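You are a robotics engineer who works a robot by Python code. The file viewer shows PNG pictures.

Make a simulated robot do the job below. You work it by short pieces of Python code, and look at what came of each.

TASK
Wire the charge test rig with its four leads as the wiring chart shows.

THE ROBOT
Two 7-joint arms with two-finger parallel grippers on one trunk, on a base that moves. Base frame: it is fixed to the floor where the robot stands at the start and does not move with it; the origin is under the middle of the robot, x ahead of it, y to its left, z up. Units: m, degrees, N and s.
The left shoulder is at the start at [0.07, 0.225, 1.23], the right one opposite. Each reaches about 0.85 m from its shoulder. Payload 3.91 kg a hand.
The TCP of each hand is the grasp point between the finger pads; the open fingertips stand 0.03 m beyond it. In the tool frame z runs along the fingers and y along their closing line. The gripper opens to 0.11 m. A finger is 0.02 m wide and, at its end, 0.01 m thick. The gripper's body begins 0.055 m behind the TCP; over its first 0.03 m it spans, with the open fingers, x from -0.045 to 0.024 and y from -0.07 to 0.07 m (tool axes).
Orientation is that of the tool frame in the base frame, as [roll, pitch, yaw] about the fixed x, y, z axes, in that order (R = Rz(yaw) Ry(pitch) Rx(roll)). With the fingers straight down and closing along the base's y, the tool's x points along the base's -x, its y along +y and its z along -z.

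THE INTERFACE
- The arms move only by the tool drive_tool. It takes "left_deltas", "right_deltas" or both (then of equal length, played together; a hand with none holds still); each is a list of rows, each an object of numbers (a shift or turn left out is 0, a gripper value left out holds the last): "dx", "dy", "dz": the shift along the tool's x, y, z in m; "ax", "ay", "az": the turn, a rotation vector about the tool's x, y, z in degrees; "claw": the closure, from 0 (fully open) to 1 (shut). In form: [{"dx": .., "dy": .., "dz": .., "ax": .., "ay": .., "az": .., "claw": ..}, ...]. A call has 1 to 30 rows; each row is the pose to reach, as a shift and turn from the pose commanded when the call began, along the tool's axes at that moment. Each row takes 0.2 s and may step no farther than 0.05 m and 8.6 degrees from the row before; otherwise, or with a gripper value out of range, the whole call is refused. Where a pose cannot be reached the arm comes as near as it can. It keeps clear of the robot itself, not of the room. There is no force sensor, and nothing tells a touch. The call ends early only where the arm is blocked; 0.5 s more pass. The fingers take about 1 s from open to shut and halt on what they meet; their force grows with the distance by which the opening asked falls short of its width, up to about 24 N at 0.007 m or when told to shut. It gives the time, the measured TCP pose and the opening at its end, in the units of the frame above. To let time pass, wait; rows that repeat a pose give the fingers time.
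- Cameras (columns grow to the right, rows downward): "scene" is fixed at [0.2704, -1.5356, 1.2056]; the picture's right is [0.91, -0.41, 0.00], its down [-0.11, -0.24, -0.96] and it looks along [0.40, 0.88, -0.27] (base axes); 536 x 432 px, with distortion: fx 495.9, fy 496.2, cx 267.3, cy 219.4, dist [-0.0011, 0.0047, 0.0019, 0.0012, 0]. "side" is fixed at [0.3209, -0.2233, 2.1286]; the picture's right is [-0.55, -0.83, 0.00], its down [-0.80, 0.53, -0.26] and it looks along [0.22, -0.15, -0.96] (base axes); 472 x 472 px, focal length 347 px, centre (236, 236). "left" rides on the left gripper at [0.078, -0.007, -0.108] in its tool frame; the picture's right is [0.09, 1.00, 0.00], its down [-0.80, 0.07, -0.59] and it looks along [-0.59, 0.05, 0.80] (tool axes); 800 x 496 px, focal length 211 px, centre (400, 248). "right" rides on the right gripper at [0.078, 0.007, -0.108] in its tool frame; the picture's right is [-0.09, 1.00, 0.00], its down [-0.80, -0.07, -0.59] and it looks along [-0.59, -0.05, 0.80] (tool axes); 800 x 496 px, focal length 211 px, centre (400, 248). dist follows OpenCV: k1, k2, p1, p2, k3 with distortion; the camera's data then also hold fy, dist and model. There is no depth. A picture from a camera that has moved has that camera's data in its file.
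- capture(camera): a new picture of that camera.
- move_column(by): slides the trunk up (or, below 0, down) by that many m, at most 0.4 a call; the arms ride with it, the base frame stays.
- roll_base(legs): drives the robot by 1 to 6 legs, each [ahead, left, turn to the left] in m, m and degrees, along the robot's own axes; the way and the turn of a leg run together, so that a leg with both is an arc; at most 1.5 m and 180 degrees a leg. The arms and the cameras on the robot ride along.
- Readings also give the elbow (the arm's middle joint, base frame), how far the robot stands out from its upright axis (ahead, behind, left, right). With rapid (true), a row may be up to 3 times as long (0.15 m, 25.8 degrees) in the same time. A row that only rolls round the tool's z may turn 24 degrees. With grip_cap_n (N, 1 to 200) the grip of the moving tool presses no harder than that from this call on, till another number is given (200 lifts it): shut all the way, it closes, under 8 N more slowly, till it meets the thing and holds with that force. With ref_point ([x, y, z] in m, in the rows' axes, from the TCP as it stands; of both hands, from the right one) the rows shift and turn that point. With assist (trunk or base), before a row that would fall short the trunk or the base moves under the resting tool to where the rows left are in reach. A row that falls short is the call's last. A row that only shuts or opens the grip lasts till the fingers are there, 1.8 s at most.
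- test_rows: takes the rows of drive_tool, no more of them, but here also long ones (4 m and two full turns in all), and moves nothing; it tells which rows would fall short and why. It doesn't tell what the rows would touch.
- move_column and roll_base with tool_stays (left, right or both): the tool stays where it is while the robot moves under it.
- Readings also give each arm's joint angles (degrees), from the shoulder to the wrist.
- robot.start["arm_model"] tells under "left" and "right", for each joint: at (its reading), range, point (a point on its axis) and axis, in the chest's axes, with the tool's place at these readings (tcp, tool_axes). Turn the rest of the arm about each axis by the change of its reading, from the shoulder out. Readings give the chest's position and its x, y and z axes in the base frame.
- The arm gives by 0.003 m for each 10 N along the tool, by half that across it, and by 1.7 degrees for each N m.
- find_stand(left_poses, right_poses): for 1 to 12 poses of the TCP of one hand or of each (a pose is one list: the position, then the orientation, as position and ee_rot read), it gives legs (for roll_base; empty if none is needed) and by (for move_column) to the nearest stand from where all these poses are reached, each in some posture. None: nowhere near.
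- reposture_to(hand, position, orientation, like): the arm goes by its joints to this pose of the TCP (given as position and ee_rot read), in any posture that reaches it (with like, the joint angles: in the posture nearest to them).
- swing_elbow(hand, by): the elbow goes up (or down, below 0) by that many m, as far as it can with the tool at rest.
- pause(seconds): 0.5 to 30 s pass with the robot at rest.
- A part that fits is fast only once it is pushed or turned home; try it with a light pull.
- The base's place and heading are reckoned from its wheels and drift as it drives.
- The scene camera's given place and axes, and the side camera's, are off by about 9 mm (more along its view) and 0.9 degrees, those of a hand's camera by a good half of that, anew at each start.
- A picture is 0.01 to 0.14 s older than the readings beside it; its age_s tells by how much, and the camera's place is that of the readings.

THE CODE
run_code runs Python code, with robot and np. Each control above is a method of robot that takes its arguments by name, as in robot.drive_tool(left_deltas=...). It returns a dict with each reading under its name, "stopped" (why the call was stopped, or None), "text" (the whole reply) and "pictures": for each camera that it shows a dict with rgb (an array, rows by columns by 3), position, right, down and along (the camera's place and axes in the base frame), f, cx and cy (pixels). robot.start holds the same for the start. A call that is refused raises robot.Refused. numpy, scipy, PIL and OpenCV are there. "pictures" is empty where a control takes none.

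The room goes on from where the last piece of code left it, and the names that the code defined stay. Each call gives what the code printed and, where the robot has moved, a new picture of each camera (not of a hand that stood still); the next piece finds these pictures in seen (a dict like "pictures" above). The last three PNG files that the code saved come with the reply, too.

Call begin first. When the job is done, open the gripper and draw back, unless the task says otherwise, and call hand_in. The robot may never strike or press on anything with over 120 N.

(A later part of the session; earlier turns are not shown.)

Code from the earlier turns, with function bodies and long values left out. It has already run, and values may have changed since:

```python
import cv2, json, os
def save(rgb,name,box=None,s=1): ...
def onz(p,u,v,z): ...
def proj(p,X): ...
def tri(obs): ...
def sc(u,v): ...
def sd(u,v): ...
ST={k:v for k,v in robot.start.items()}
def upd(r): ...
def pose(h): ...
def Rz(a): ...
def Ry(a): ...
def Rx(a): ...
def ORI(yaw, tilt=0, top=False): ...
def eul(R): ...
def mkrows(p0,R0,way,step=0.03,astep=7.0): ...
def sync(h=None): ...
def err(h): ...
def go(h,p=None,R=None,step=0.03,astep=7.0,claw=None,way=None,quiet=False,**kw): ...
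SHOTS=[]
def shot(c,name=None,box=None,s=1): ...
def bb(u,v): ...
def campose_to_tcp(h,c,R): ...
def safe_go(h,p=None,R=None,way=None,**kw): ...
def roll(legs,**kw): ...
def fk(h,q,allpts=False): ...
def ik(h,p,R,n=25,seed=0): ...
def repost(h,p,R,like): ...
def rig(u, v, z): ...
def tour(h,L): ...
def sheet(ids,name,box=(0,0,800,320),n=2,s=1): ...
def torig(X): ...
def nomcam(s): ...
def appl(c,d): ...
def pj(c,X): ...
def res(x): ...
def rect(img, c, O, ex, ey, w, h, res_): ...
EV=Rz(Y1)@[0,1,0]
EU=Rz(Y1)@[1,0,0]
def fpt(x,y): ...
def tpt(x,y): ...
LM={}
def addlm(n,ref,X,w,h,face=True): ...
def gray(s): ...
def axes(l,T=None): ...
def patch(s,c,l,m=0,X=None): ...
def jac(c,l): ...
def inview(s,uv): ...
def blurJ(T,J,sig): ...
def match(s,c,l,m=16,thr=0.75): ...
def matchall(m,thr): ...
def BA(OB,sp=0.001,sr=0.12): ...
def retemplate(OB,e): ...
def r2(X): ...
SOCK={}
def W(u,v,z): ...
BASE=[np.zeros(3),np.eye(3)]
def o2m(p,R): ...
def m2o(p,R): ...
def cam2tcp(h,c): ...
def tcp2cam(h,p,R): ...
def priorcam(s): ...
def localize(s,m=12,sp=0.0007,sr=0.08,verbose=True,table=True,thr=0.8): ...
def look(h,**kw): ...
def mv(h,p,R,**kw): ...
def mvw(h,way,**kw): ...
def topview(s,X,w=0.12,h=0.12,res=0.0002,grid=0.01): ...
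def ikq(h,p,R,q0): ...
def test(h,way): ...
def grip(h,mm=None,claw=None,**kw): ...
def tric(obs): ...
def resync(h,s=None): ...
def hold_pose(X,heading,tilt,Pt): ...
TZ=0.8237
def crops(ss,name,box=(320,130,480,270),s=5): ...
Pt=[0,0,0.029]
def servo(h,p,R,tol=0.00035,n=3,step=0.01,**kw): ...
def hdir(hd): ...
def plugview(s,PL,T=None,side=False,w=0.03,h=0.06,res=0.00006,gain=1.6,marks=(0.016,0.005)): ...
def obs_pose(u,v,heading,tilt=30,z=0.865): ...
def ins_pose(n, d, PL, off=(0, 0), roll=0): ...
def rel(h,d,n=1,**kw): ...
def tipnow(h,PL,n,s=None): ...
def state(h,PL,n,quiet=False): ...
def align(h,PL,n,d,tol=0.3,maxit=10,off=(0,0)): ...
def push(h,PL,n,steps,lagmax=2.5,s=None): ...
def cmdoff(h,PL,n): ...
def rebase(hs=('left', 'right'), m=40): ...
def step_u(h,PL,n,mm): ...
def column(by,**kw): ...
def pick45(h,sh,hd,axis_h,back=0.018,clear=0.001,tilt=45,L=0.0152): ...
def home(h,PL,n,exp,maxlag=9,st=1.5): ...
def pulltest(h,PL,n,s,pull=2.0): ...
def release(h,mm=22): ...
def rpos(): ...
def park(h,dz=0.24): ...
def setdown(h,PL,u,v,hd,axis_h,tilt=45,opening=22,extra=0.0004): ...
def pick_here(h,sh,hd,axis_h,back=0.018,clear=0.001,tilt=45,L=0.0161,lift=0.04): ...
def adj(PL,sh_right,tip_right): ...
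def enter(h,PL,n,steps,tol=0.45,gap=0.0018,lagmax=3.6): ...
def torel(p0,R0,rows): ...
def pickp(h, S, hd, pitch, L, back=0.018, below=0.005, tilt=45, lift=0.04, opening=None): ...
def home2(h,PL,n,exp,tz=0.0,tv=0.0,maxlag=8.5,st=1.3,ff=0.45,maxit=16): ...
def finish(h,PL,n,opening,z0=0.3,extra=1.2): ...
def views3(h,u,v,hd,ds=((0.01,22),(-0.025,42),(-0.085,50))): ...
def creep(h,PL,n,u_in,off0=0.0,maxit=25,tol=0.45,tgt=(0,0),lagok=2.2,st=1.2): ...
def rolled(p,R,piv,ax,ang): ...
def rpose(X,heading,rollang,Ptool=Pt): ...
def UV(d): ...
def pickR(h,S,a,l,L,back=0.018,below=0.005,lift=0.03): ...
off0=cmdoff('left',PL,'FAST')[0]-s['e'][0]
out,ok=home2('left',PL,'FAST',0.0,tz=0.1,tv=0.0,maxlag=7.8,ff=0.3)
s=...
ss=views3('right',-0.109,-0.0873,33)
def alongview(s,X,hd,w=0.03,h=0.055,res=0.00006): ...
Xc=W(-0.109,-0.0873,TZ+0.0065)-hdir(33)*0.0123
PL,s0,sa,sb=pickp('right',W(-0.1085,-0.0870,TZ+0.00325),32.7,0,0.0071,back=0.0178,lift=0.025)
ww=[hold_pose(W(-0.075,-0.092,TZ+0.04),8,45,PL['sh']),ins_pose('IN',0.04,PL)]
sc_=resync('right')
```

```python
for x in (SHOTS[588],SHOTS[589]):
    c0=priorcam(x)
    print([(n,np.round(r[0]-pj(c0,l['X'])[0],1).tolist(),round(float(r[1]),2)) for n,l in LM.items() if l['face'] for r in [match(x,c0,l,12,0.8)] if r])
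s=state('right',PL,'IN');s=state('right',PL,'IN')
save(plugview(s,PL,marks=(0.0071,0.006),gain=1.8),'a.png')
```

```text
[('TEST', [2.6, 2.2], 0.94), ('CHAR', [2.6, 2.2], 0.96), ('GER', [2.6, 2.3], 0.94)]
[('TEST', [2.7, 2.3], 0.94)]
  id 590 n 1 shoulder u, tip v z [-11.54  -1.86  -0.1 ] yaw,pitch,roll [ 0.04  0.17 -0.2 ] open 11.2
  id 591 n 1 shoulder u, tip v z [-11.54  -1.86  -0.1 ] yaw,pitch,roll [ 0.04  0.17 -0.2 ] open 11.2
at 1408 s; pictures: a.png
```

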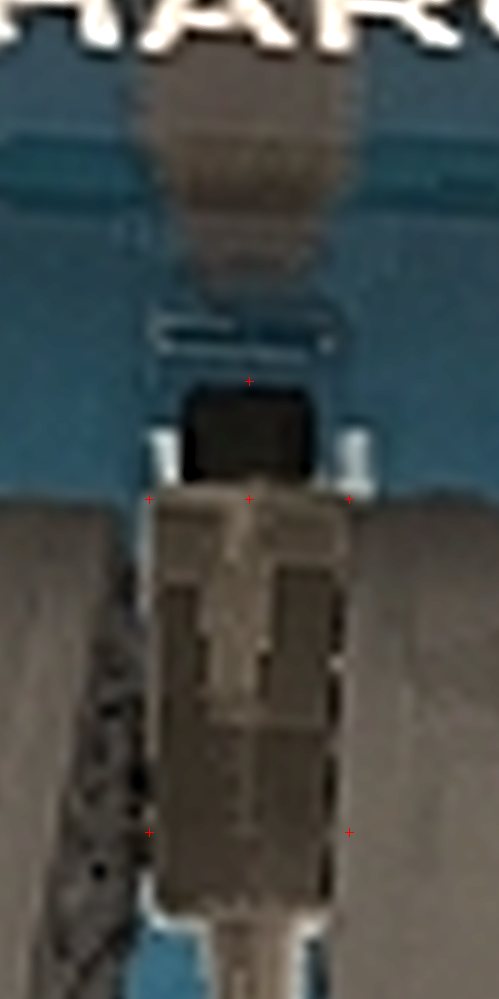

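```python
BASE[0]=BASE[0]+EU*0.0015+EV*0.0014
s=look('right');s=state('right',PL,'IN')
assert s['n']>=5
s=align('right',PL,'IN',PL['len']+0.0025,tol=0.3,maxit=6)
print(cmdoff('right',PL,'IN'),ST['right_joint angles'])
off0=cmdoff('right',PL,'IN')[0]-s['e'][0]
out,ok=creep('right',PL,'IN',-5.2,off0=off0,maxit=9)
print(cmdoff('right',PL,'IN'))
save(np.hstack([plugview(x,PL,marks=(0.0071,0.006),gain=1.8) for x in (s,out[len(out)//2],out[-1])]),'a.png')
```

```text
loc 592 right n 7 med 0.03 d [-0.  -0.2 -0.2] [-0.02 -0.04 -0.07] tcp [-41.4 -98.7 893. ]
  id 593 n 7 shoulder u, tip v z [-9.88 -0.26  0.12] yaw,pitch,roll [ 0.11  0.15 -0.16] open 11.2
  id 594 n 7 shoulder u, tip v z [-9.88 -0.26  0.12] yaw,pitch,roll [ 0.11  0.15 -0.16] open 11.2
[-7.66  1.34 -1.2 ] [75.5, 34.3, -95.3, 81.2, -35.5, -38.0, -61.9]
  id 595 n 7 shoulder u, tip v z [-9.88 -0.26  0.12] yaw,pitch,roll [ 0.11  0.16 -0.16] open 11.2
      lag -0.0 -> step 1.2 [ 0.18 -0.  ]
  id 596 n 7 shoulder u, tip v z [-8.34  0.05  0.19] yaw,pitch,roll [ 0.12  0.16 -0.16] open 11.2
      lag -0.34 -> step 1.2 [-0.   -0.13]
  id 597 n 7 shoulder u, tip v z [-7.04 -0.47  0.35] yaw,pitch,roll [ 0.15  0.13 -0.14] open 11.2
      lag -0.43 -> step 0.5 [ 0.33 -0.25]
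  id 598 n 7 shoulder u, tip v z [-6.44 -0.25  0.34] yaw,pitch,roll [-0.04  0.29 -0.22] open 11.2
      lag -0.54 -> step 1.2 [ 0.18 -0.24]
  id 599 n 7 shoulder u, tip v z [-6.31  0.32  0.32] yaw,pitch,roll [ 0.03  0.23 -0.2 ] open 11.2
      lag 0.53 -> step 1.2 [-0.23 -0.22]
  id 600 n 6 shoulder u, tip v z [-5.78  0.6   0.33] yaw,pitch,roll [ 0.08  0.25 -0.2 ] open 11.2
      lag 1.21 -> step 0.5 [-0.42 -0.23]
  id 601 n 6 shoulder u, tip v z [-5.8   0.6   0.32] yaw,pitch,roll [ 0.16  0.18 -0.15] open 11.2
      lag 1.72 -> step 0.5 [-0.42 -0.22]
  id 602 n 6 shoulder u, tip v z [-5.54  0.61  0.38] yaw,pitch,roll [ 0.22  0.1  -0.16] open 11.2
      lag 1.96 -> step 0.5 [-0.43 -0.26]
  id 603 n 6 shoulder u, tip v z [-5.55  0.61  0.4 ] yaw,pitch,roll [ 0.2   0.1  -0.18] open 11.2
      lag 2.47 -> step -0.57 [-0.43 -0.28]
[-1.44  0.11 -3.04]
at 1416 s; pictures: scene, right, side, a.png
```

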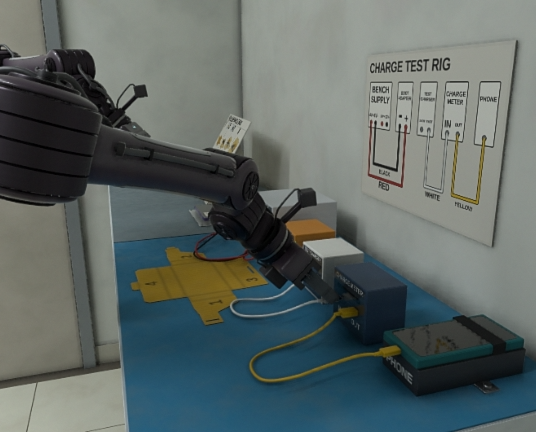

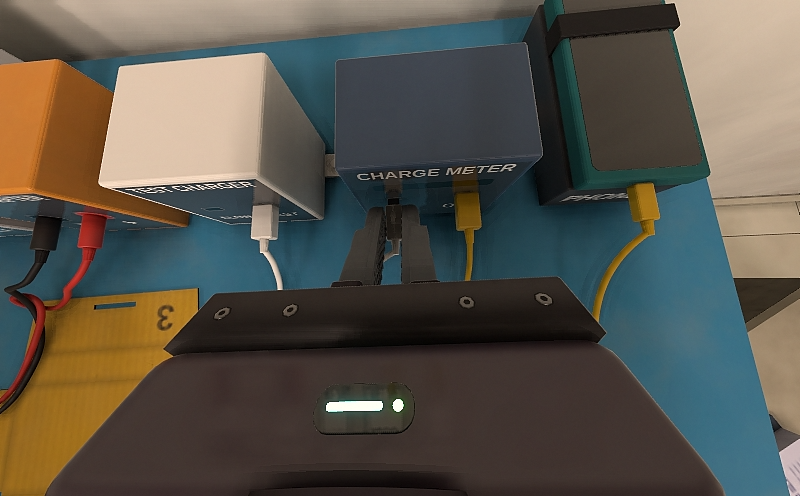

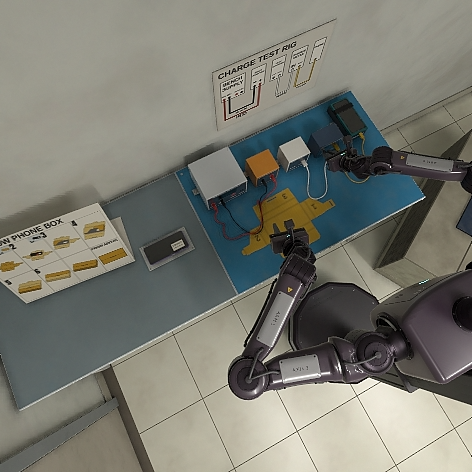

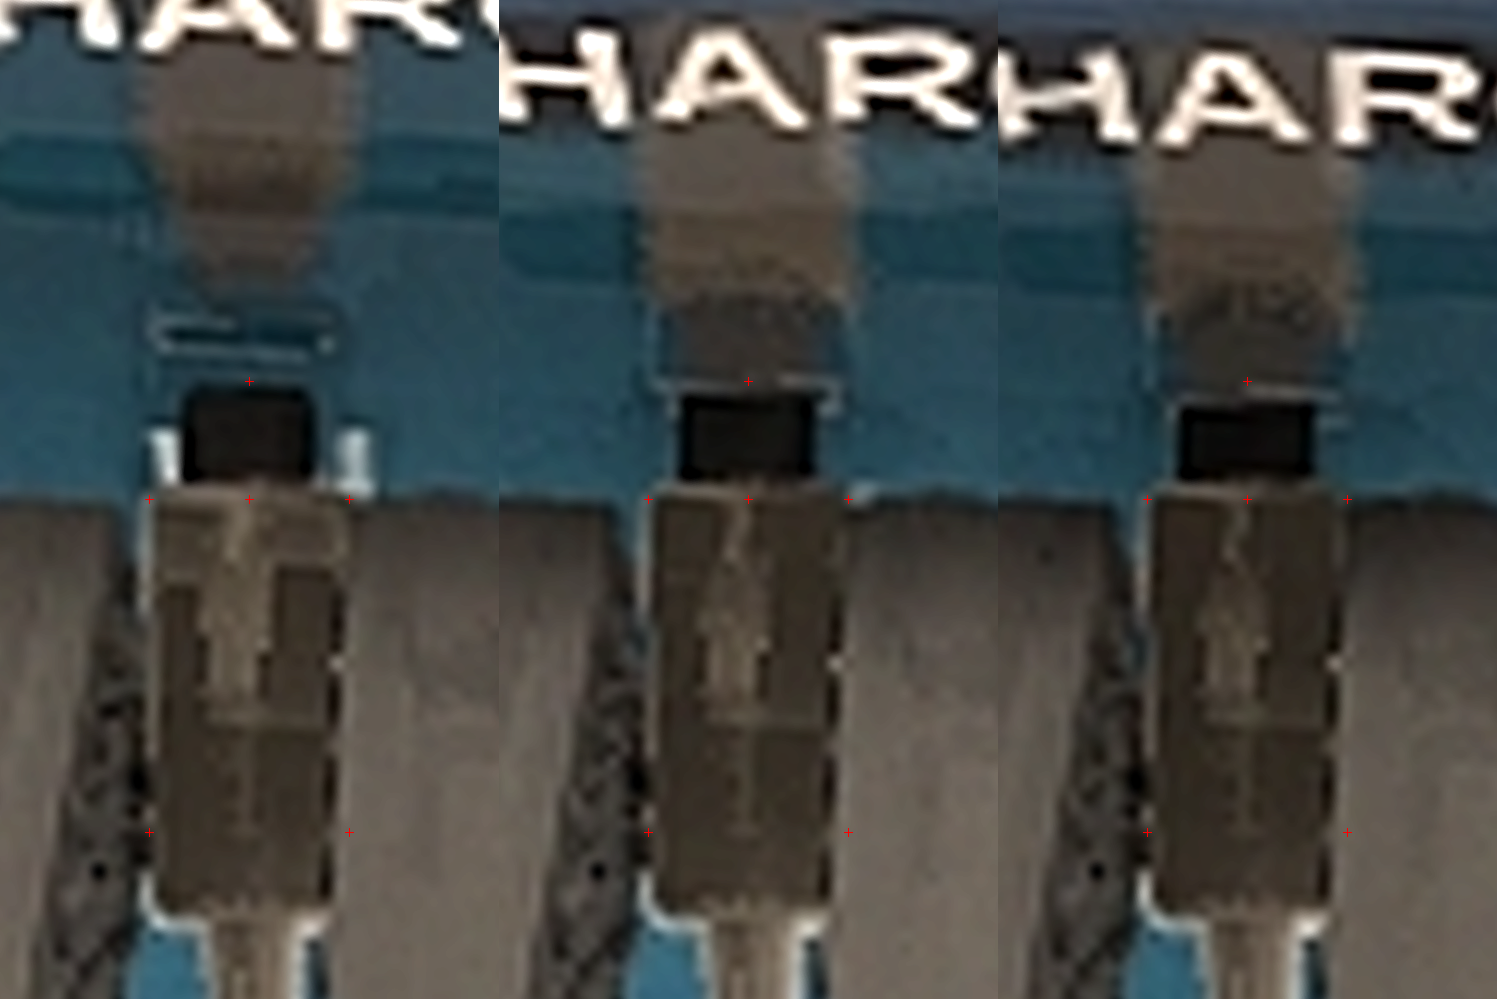

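```python
rel('right',(-0.0005,0.0003,0.002),step=0.003);upd(robot.pause(seconds=0.5));s=state('right',PL,'IN');print(cmdoff('right',PL,'IN'))
out,ok=home2('right',PL,'IN',0.0,tz=0.35,tv=0.3,maxlag=9.5,st=1.2,ff=0.35)
save(np.hstack([plugview(x,PL,marks=(0.0071,0.006),gain=1.8) for x in (out[len(out)//2],out[-1])]),'a.png')
```

```text
id 604 n 6 shoulder u, tip v z [-5.55  0.6   0.34] yaw,pitch,roll [ 0.38 -0.2  -0.09] open 11.2
[-1.94  0.41 -1.04]
  id 606 n 6 shoulder u, tip v z [-5.49  0.59  0.27] yaw,pitch,roll [ 0.43 -0.13 -0.02] open 11.2
      cmd [-0.74  0.26 -1.04] lag 4.75
  id 607 n 6 shoulder u, tip v z [-4.53  0.17  0.32] yaw,pitch,roll [ 0.43 -0.31  0.24] open 11.2
      cmd [ 0.46  0.11 -0.59] lag 4.99
  id 608 n 6 shoulder u, tip v z [-3.94  0.1   0.26] yaw,pitch,roll [ 0.3  -0.09  0.2 ] open 11.2
      cmd [ 1.66  0.18 -0.49] lag 5.6
  id 609 n 6 shoulder u, tip v z [-3.66  0.07  0.32] yaw,pitch,roll [ 0.35 -0.37  0.13] open 11.2
      cmd [ 2.86  0.28 -0.22] lag 6.52
  id 610 n 6 shoulder u, tip v z [-3.58  0.04  0.3 ] yaw,pitch,roll [ 0.38 -0.48  0.15] open 11.2
      cmd [4.06 0.39 0.12] lag 7.64
  id 611 n 6 shoulder u, tip v z [-0.98 -0.08  0.28] yaw,pitch,roll [ 0.31 -0.36  0.15] open 11.2
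      cmd [5.26 0.52 0.55] lag 6.24
  id 612 n 6 shoulder u, tip v z [ 0.   -0.12  0.23] yaw,pitch,roll [ 0.25 -0.41  0.14] open 11.2
      cmd [6.46 0.71 0.1 ] lag 6.46
  id 613 n 6 shoulder u, tip v z [ 0.04 -0.11  0.22] yaw,pitch,roll [ 0.13 -0.53  0.03] open 11.2
      cmd [7.66 0.92 0.25] lag 7.62
hard stop
at 1424 s; pictures: scene, right, side, a.png
```

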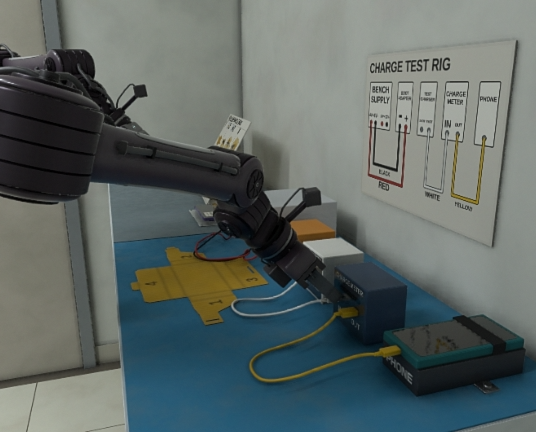

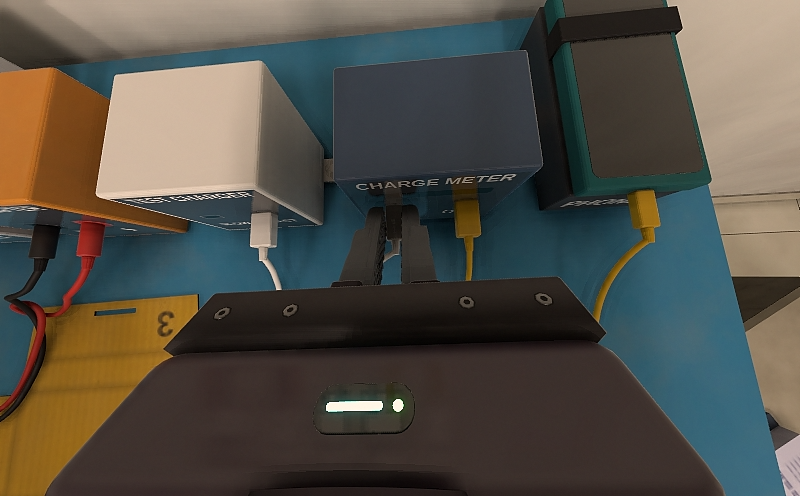

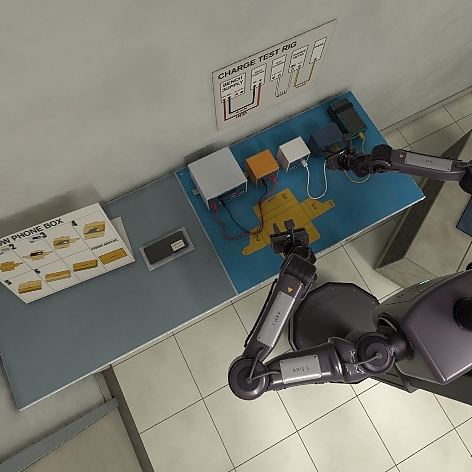

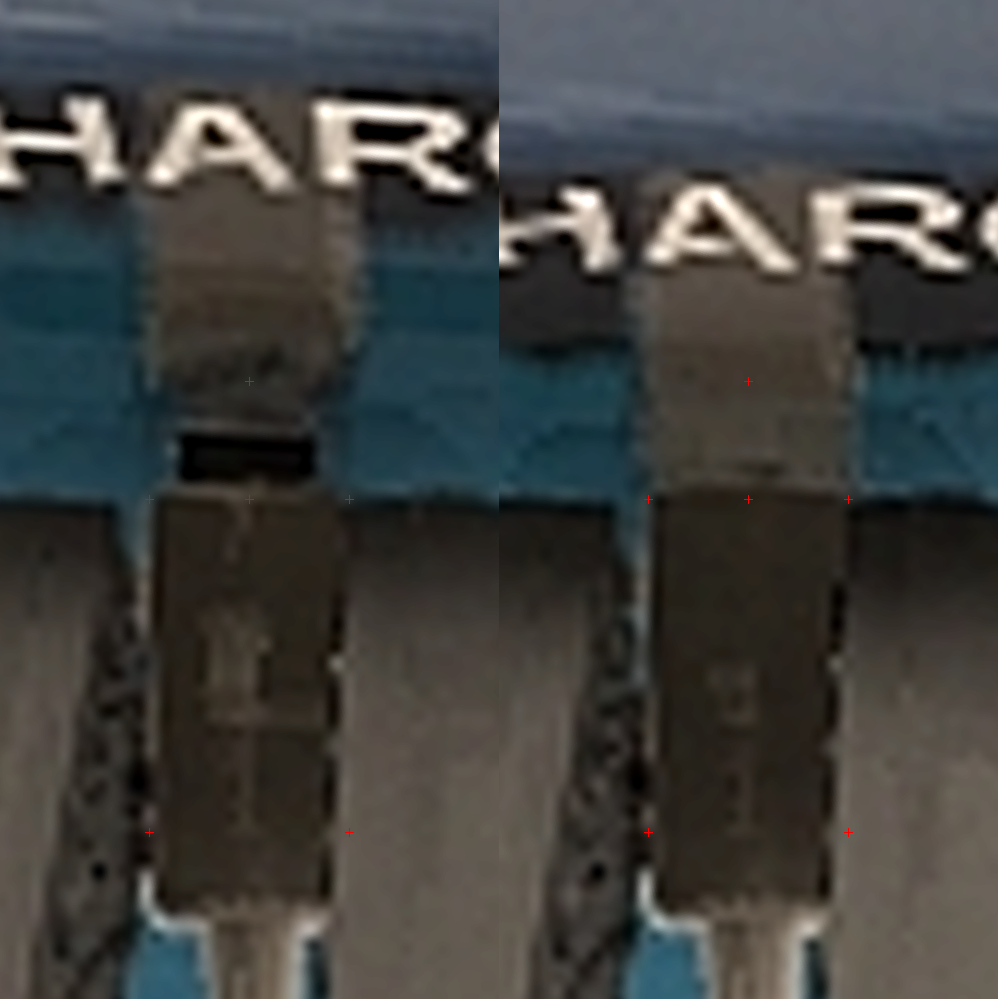

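```python
c=cmdoff('right',PL,'IN')
rel('right',((2.3-c[0])/1000,(1.4-c[1])/1000,(-1.0-c[2])/1000),step=0.002);upd(robot.pause(seconds=0.5));s=state('right',PL,'IN');u0=s['e'][0]
s2=step_u('right',PL,'IN',-2.3);s3=step_u('right',PL,'IN',2.8)
print('moved',s2['e'][0]-u0,s3['e'][0]-u0)
if s2['e'][0]-u0>-0.6:
    s=release('right',23)
    mvw('right',[hold_pose(W(-0.11,-0.12,TZ+0.10),0,45,Pt)],step=0.015);s=resync('right')
    save(s['rgb'],'a.png',box=(230,60,650,240),s=3.5)
```

```text
id 614 n 6 shoulder u, tip v z [ 0.04 -0.11  0.35] yaw,pitch,roll [-0.09  0.13  0.1 ] open 11.2
  id 615 n 1 shoulder u, tip v z [ 1.72  0.15 -0.18] yaw,pitch,roll [-0.23  0.29  0.16] open 11.2
     cmd [ 0.   1.4 -1. ]
  id 616 n 6 shoulder u, tip v z [ 0.07 -0.12  0.33] yaw,pitch,roll [0.09 0.07 0.17] open 11.2
     cmd [ 2.8  1.4 -1. ]
moved 1.675984295780927 0.027146965456955476
grip right 23.2 None
loc 617 right n 6 med 0.08 d [ 0.6 -0.2 -0.2] [-0.01 -0.05 -0.18] tcp [-30.7 -98.9 892.5]
right [ 0.646  -0.905   0.9323] err mm [ 0.7  1.  -0.2] deg [-0.07 -0.15 -0.15] open 0.0232 J [78.0, 36.0, -91.4, 84.6, -42.7, -38.2, -59.0]
loc 618 right n 5 med 0.05 d [ 0.6  0.6 -1.2] [-0.02 -0.01 -0.08] tcp [-43.1 -98.8 933.2]
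right [ 0.5569 -0.9134  0.945 ] err mm [1.5 1.5 0.8] deg [ 0.04 -0.21 -0.07] open 0.0232 J [77.4, 48.6, -91.5, 106.9, -47.7, -46.3, -50.3]
loc 619 right n 16 med 0.07 d [ 0.6  1.2 -0. ] [-0.04 -0.08 -0.09] tcp [-131.3 -119.1  944.7]
at 1433 s; pictures: scene, right, side, a.png
```

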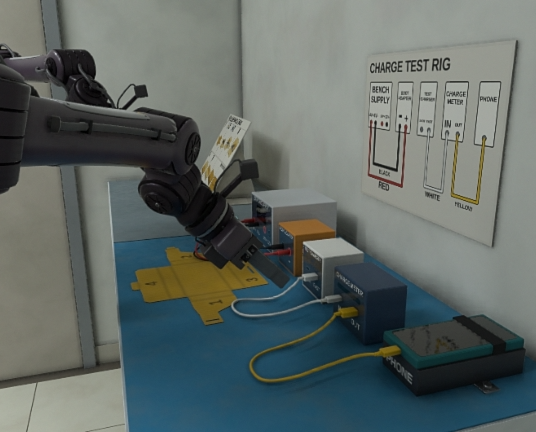

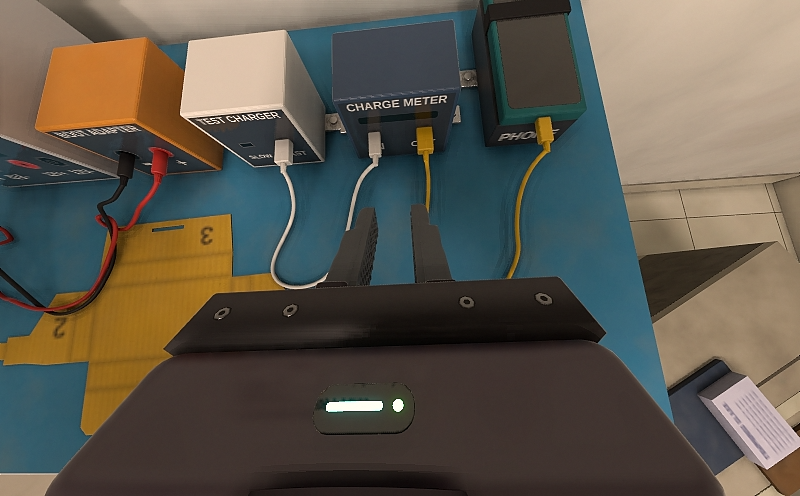

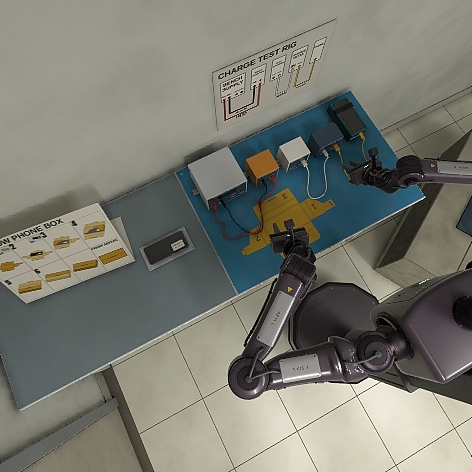

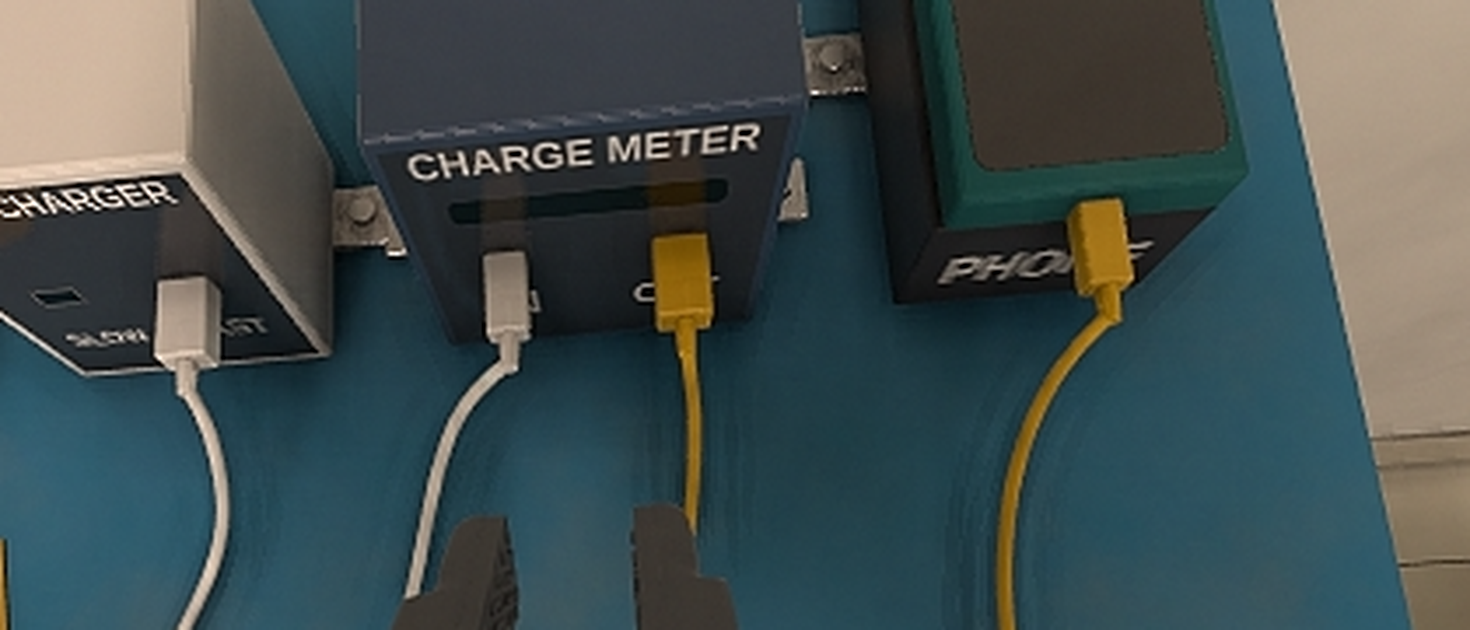

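```python
for i in (614,615,616):
    x=SHOTS[i];localize(x,m=24,table=False,verbose=False);p,R=x['T'];e=p+R@PL['sh']-SOCK['IN'];print(i,x['n'],round(e@EU*1000,2))
def gapview(s,n,g=1.3):
    im=np.clip(topview(s,SOCK[n]-EU*0.012,0.03,0.05,0.0001)*g,0,255).astype(np.uint8);cv2.putText(im,n,(120,490),0,0.8,(255,255,255),2);return im
ims=[]
for h,v,ns in (('right',-0.25,['PH']),('right',-0.125,['OUT','IN']),('right',-0.01,['FAST'])):
    mvw(h,[hold_pose(W(-0.085,v,TZ+0.085),0,30,Pt)],step=0.02,quiet=True);upd(robot.pause(seconds=0.5));s=look(h,m=24)
    ims+=[gapview(s,n) for n in ns]
save(np.hstack(ims[::-1]),'a.png')
mvw('right',[hold_pose(W(-0.28,-0.22,TZ+0.22),10,45,Pt)],step=0.02)
ims=[]
for h,v,ns in (('left',0.16,['A+','A-']),('left',0.38,['4-','4+'])):
    mvw(h,[hold_pose(W(-0.095,v,TZ+0.095),0,30,Pt)],step=0.02,quiet=True);upd(robot.pause(seconds=0.5));s=look(h,m=24)
    ims+=[gapview(s,n,1.8) for n in ns]
save(np.hstack(ims[::-1]),'b.png')
```

```text
614 6 0.04
615 6 -0.03
616 6 0.07
loc 620 right n 9 med 0.08 d [ 1.5  0.  -1.1] [-0.03 -0.   -0.17] tcp [ -99.5 -252.   935.1]
loc 621 right n 13 med 0.06 d [1.  0.2 0.7] [-0.04  0.03 -0.18] tcp [ -99.2 -125.9  934.7]
loc 622 right n 15 med 0.07 d [ 1.3  1.  -0.1] [-0.01 -0.03 -0.22] tcp [-98.4  -9.7 934.8]
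NOT MOVED: right hand would fall short: row 11 (row 11: joint 4 at its end (1 is at the shoulder); short by 0.014 m and 1.0 degrees; the last pose is in reach with the trunk moved by 0.05 m; with assist the robot looks for a place from which the rows are in reach)
loc 623 left n 19 med 0.08 d [0.4 1.  0.6] [-0.03 -0.01 -0.22] tcp [-112.1  156.8  944.5]
loc 624 left n 17 med 0.1 d [0. 2. 1.] [ 0.02  0.03 -0.17] tcp [-111.4  377.5  945.3]
at 1448 s; pictures: scene, right, left, side, a.png, b.png
```

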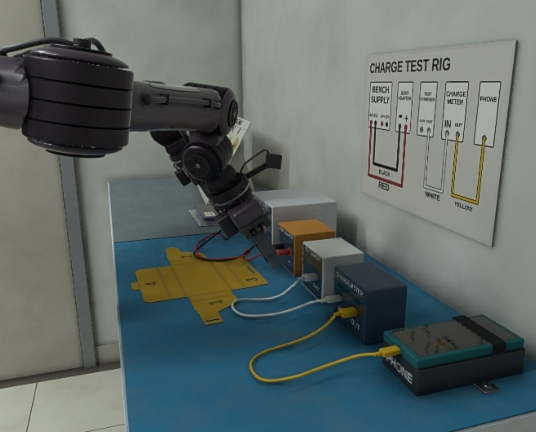

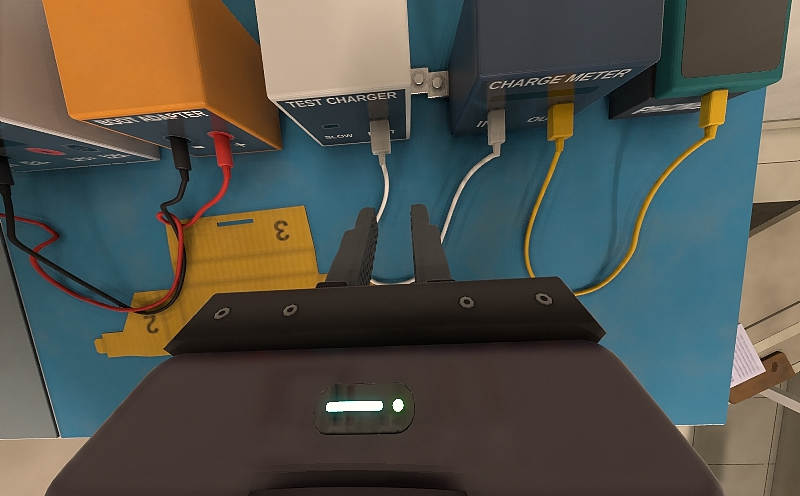

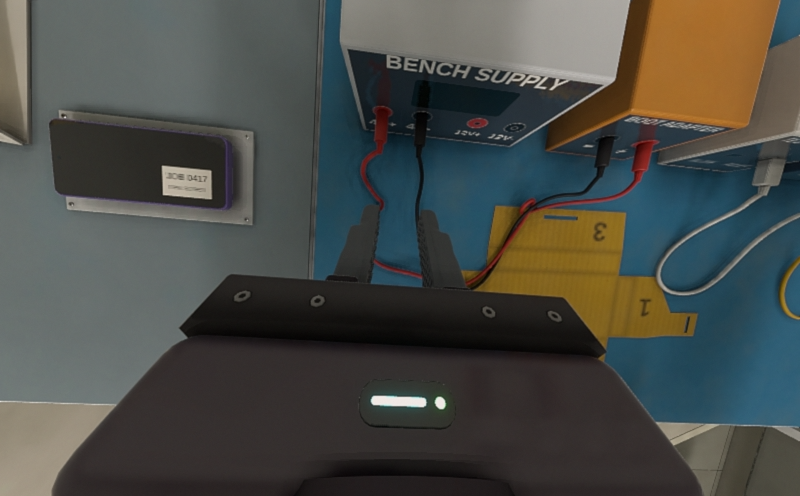

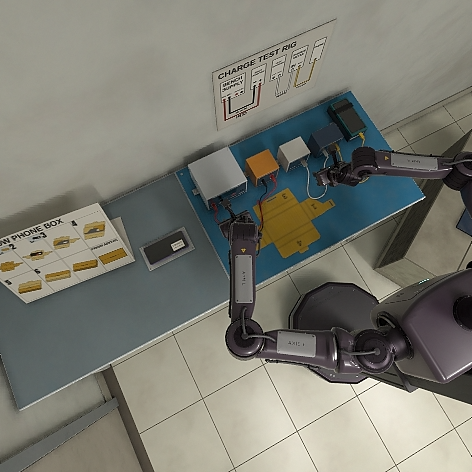

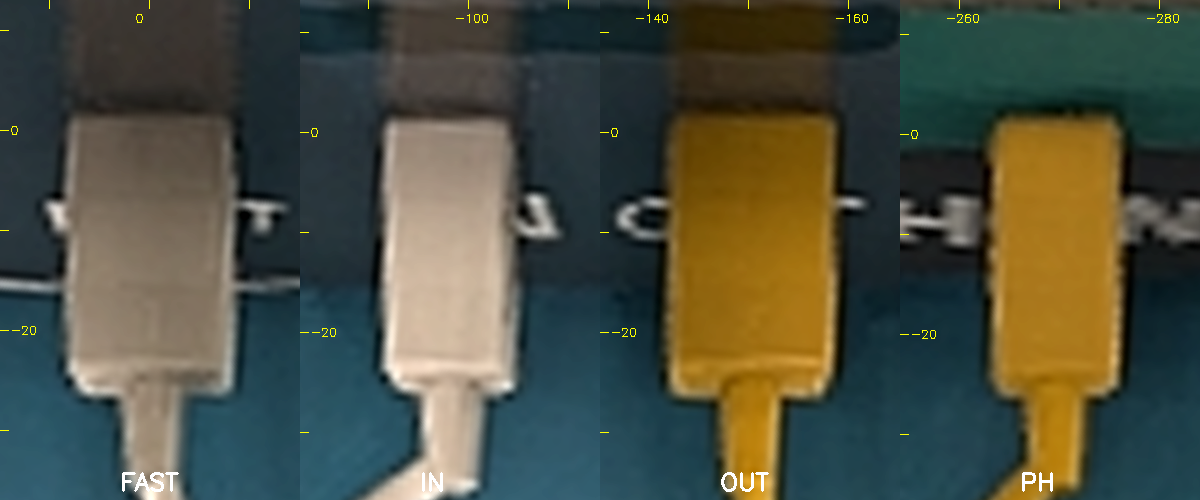

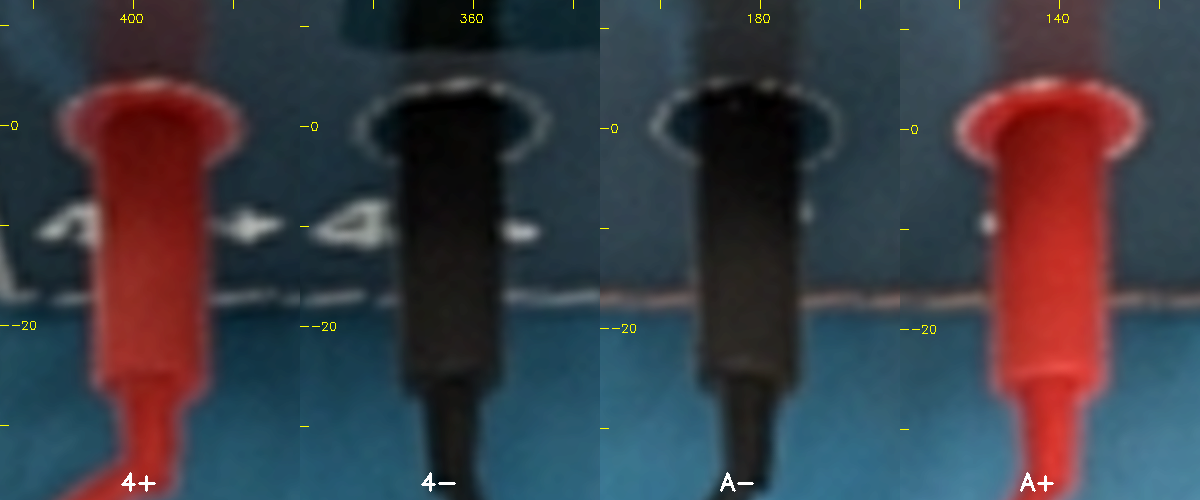

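```python
mvw('right',[hold_pose(W(-0.17,-0.10,TZ+0.17),0,45,Pt),hold_pose(W(-0.20,-0.22,TZ+0.24),10,55,Pt)],step=0.02)
mvw('left',[hold_pose(W(-0.17,0.33,TZ+0.17),0,45,Pt),hold_pose(W(-0.20,0.25,TZ+0.26),-10,75,Pt)],step=0.02)
grip('right',claw=0.0);grip('left',claw=0.0)
column(0.06)
upd(robot.pause(seconds=3))
x=shot('left');save(x['rgb'],'a.png',box=(200,0,700,300),s=3)
x=shot('scene');save(x['rgb'],'b.png',box=(350,30,530,260),s=4)
```

```text
right [ 0.4521 -1.0048  1.0787] err mm [ 2.9  0.6 -1.6] deg [ 0.11  0.1  -0.17] open 0.0232 J [83.0, 90.1, -83.2, 135.5, -40.3, -28.3, -68.1]
left [ 0.5085 -0.5349  1.0924] err mm [-1.8 -4.6  1.2] deg [ 0.14 -0.15 -0.06] open 0.0268 J [76.6, 86.1, -104.4, 142.6, 18.6, -45.7, -107.3]
grip right 109.7 None
grip left 109.9 None
column None [-0.0024, -0.6692, 1.2997]
at 1463 s; pictures: scene, right, left, side, a.png, b.png
```

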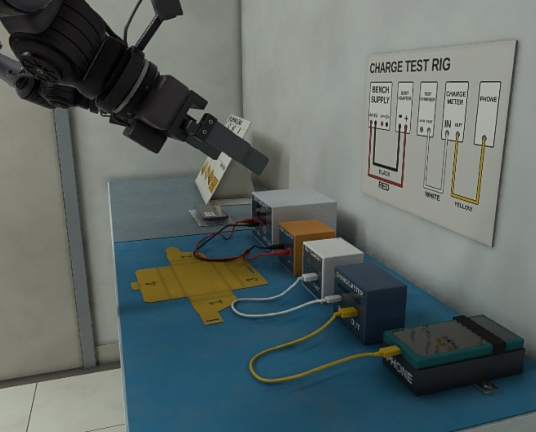

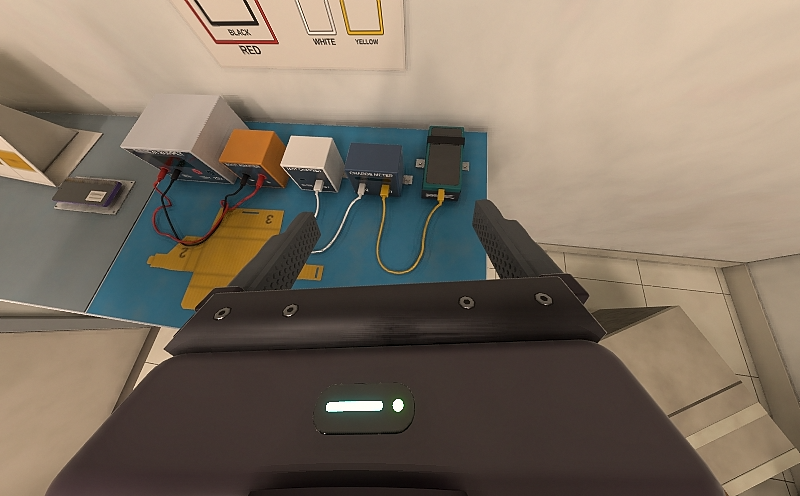

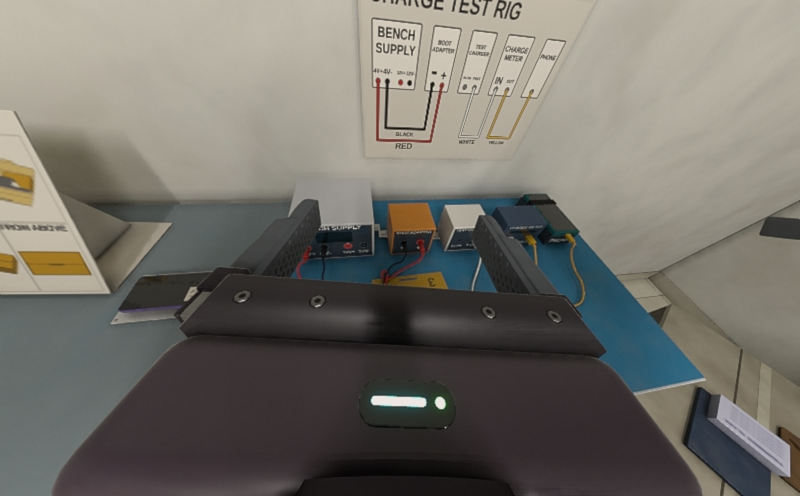

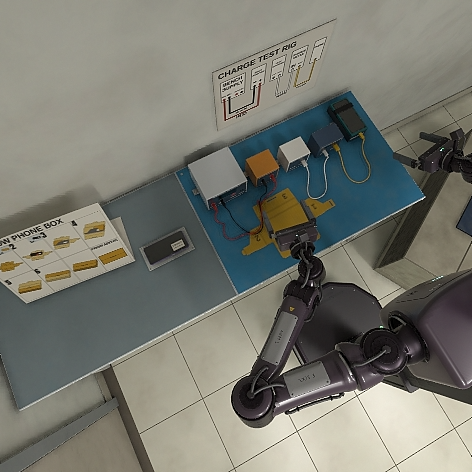

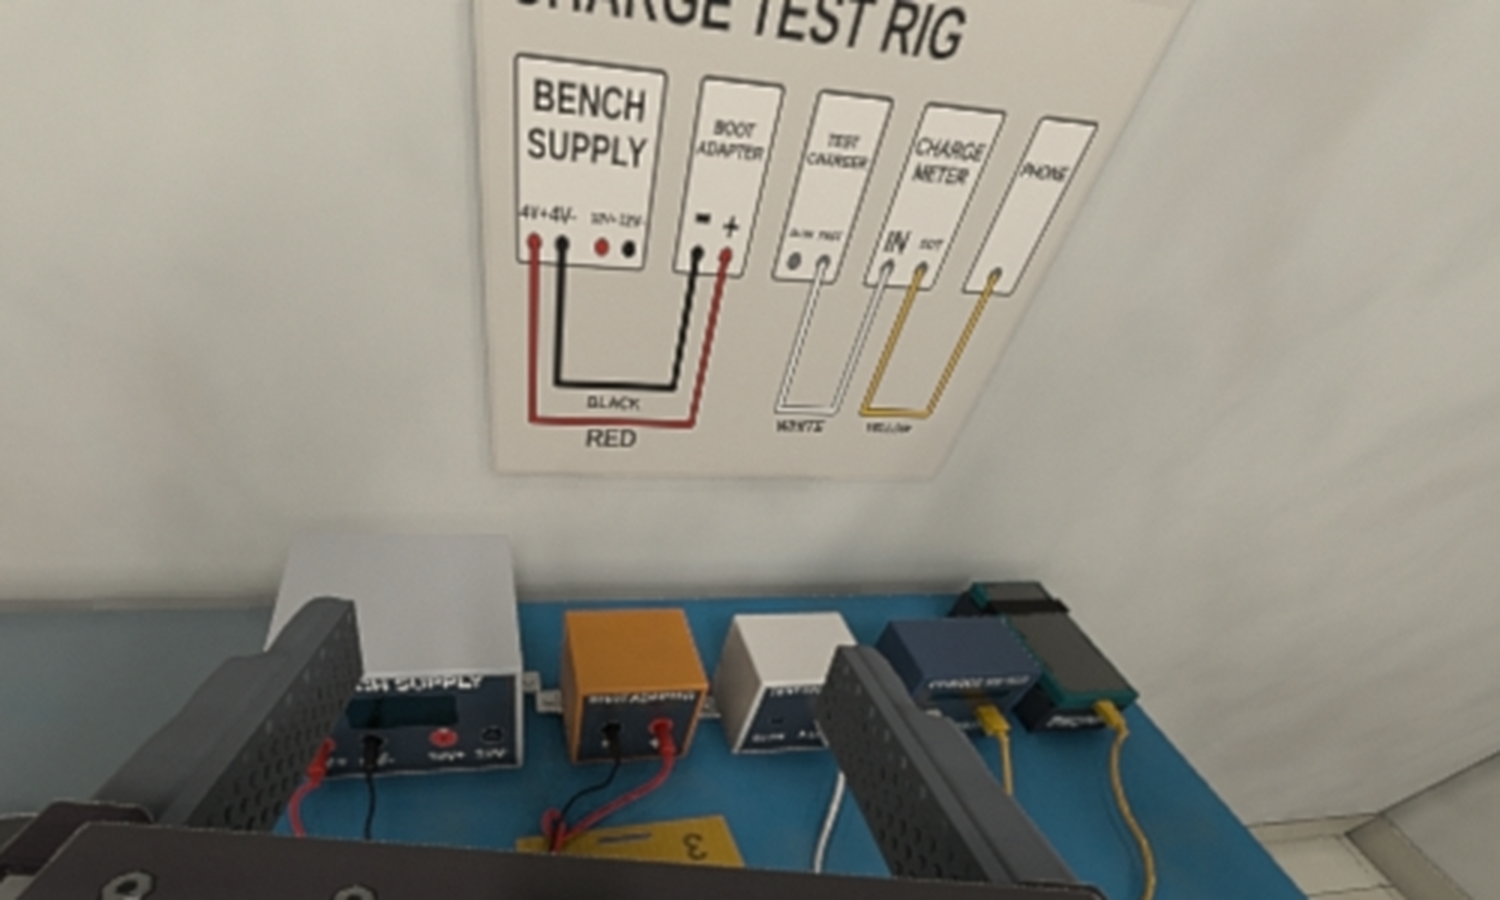

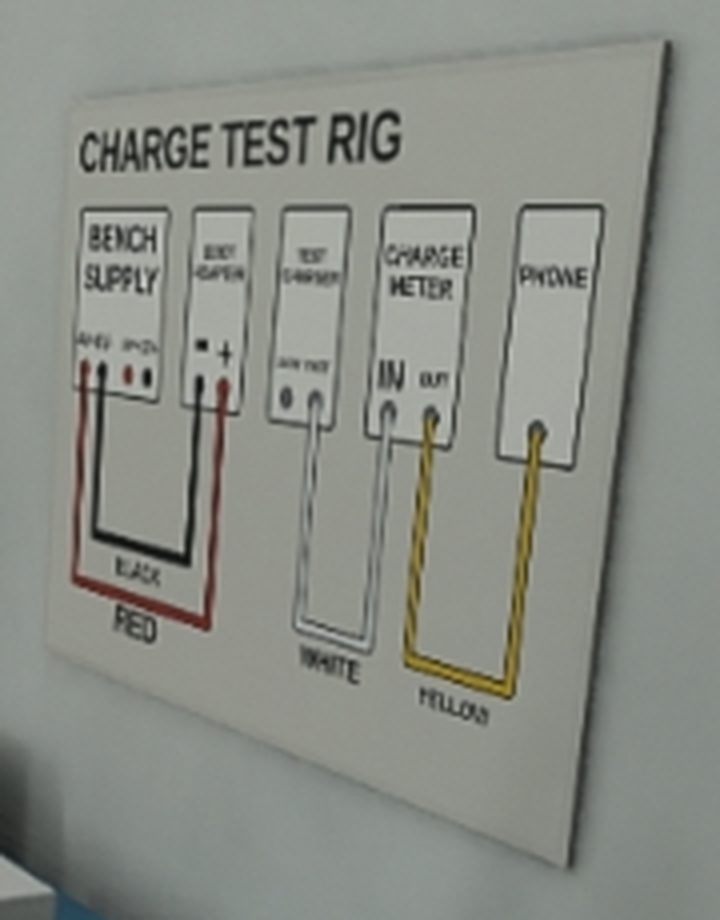

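Request:
hand_in()

```text
Handed in.
```

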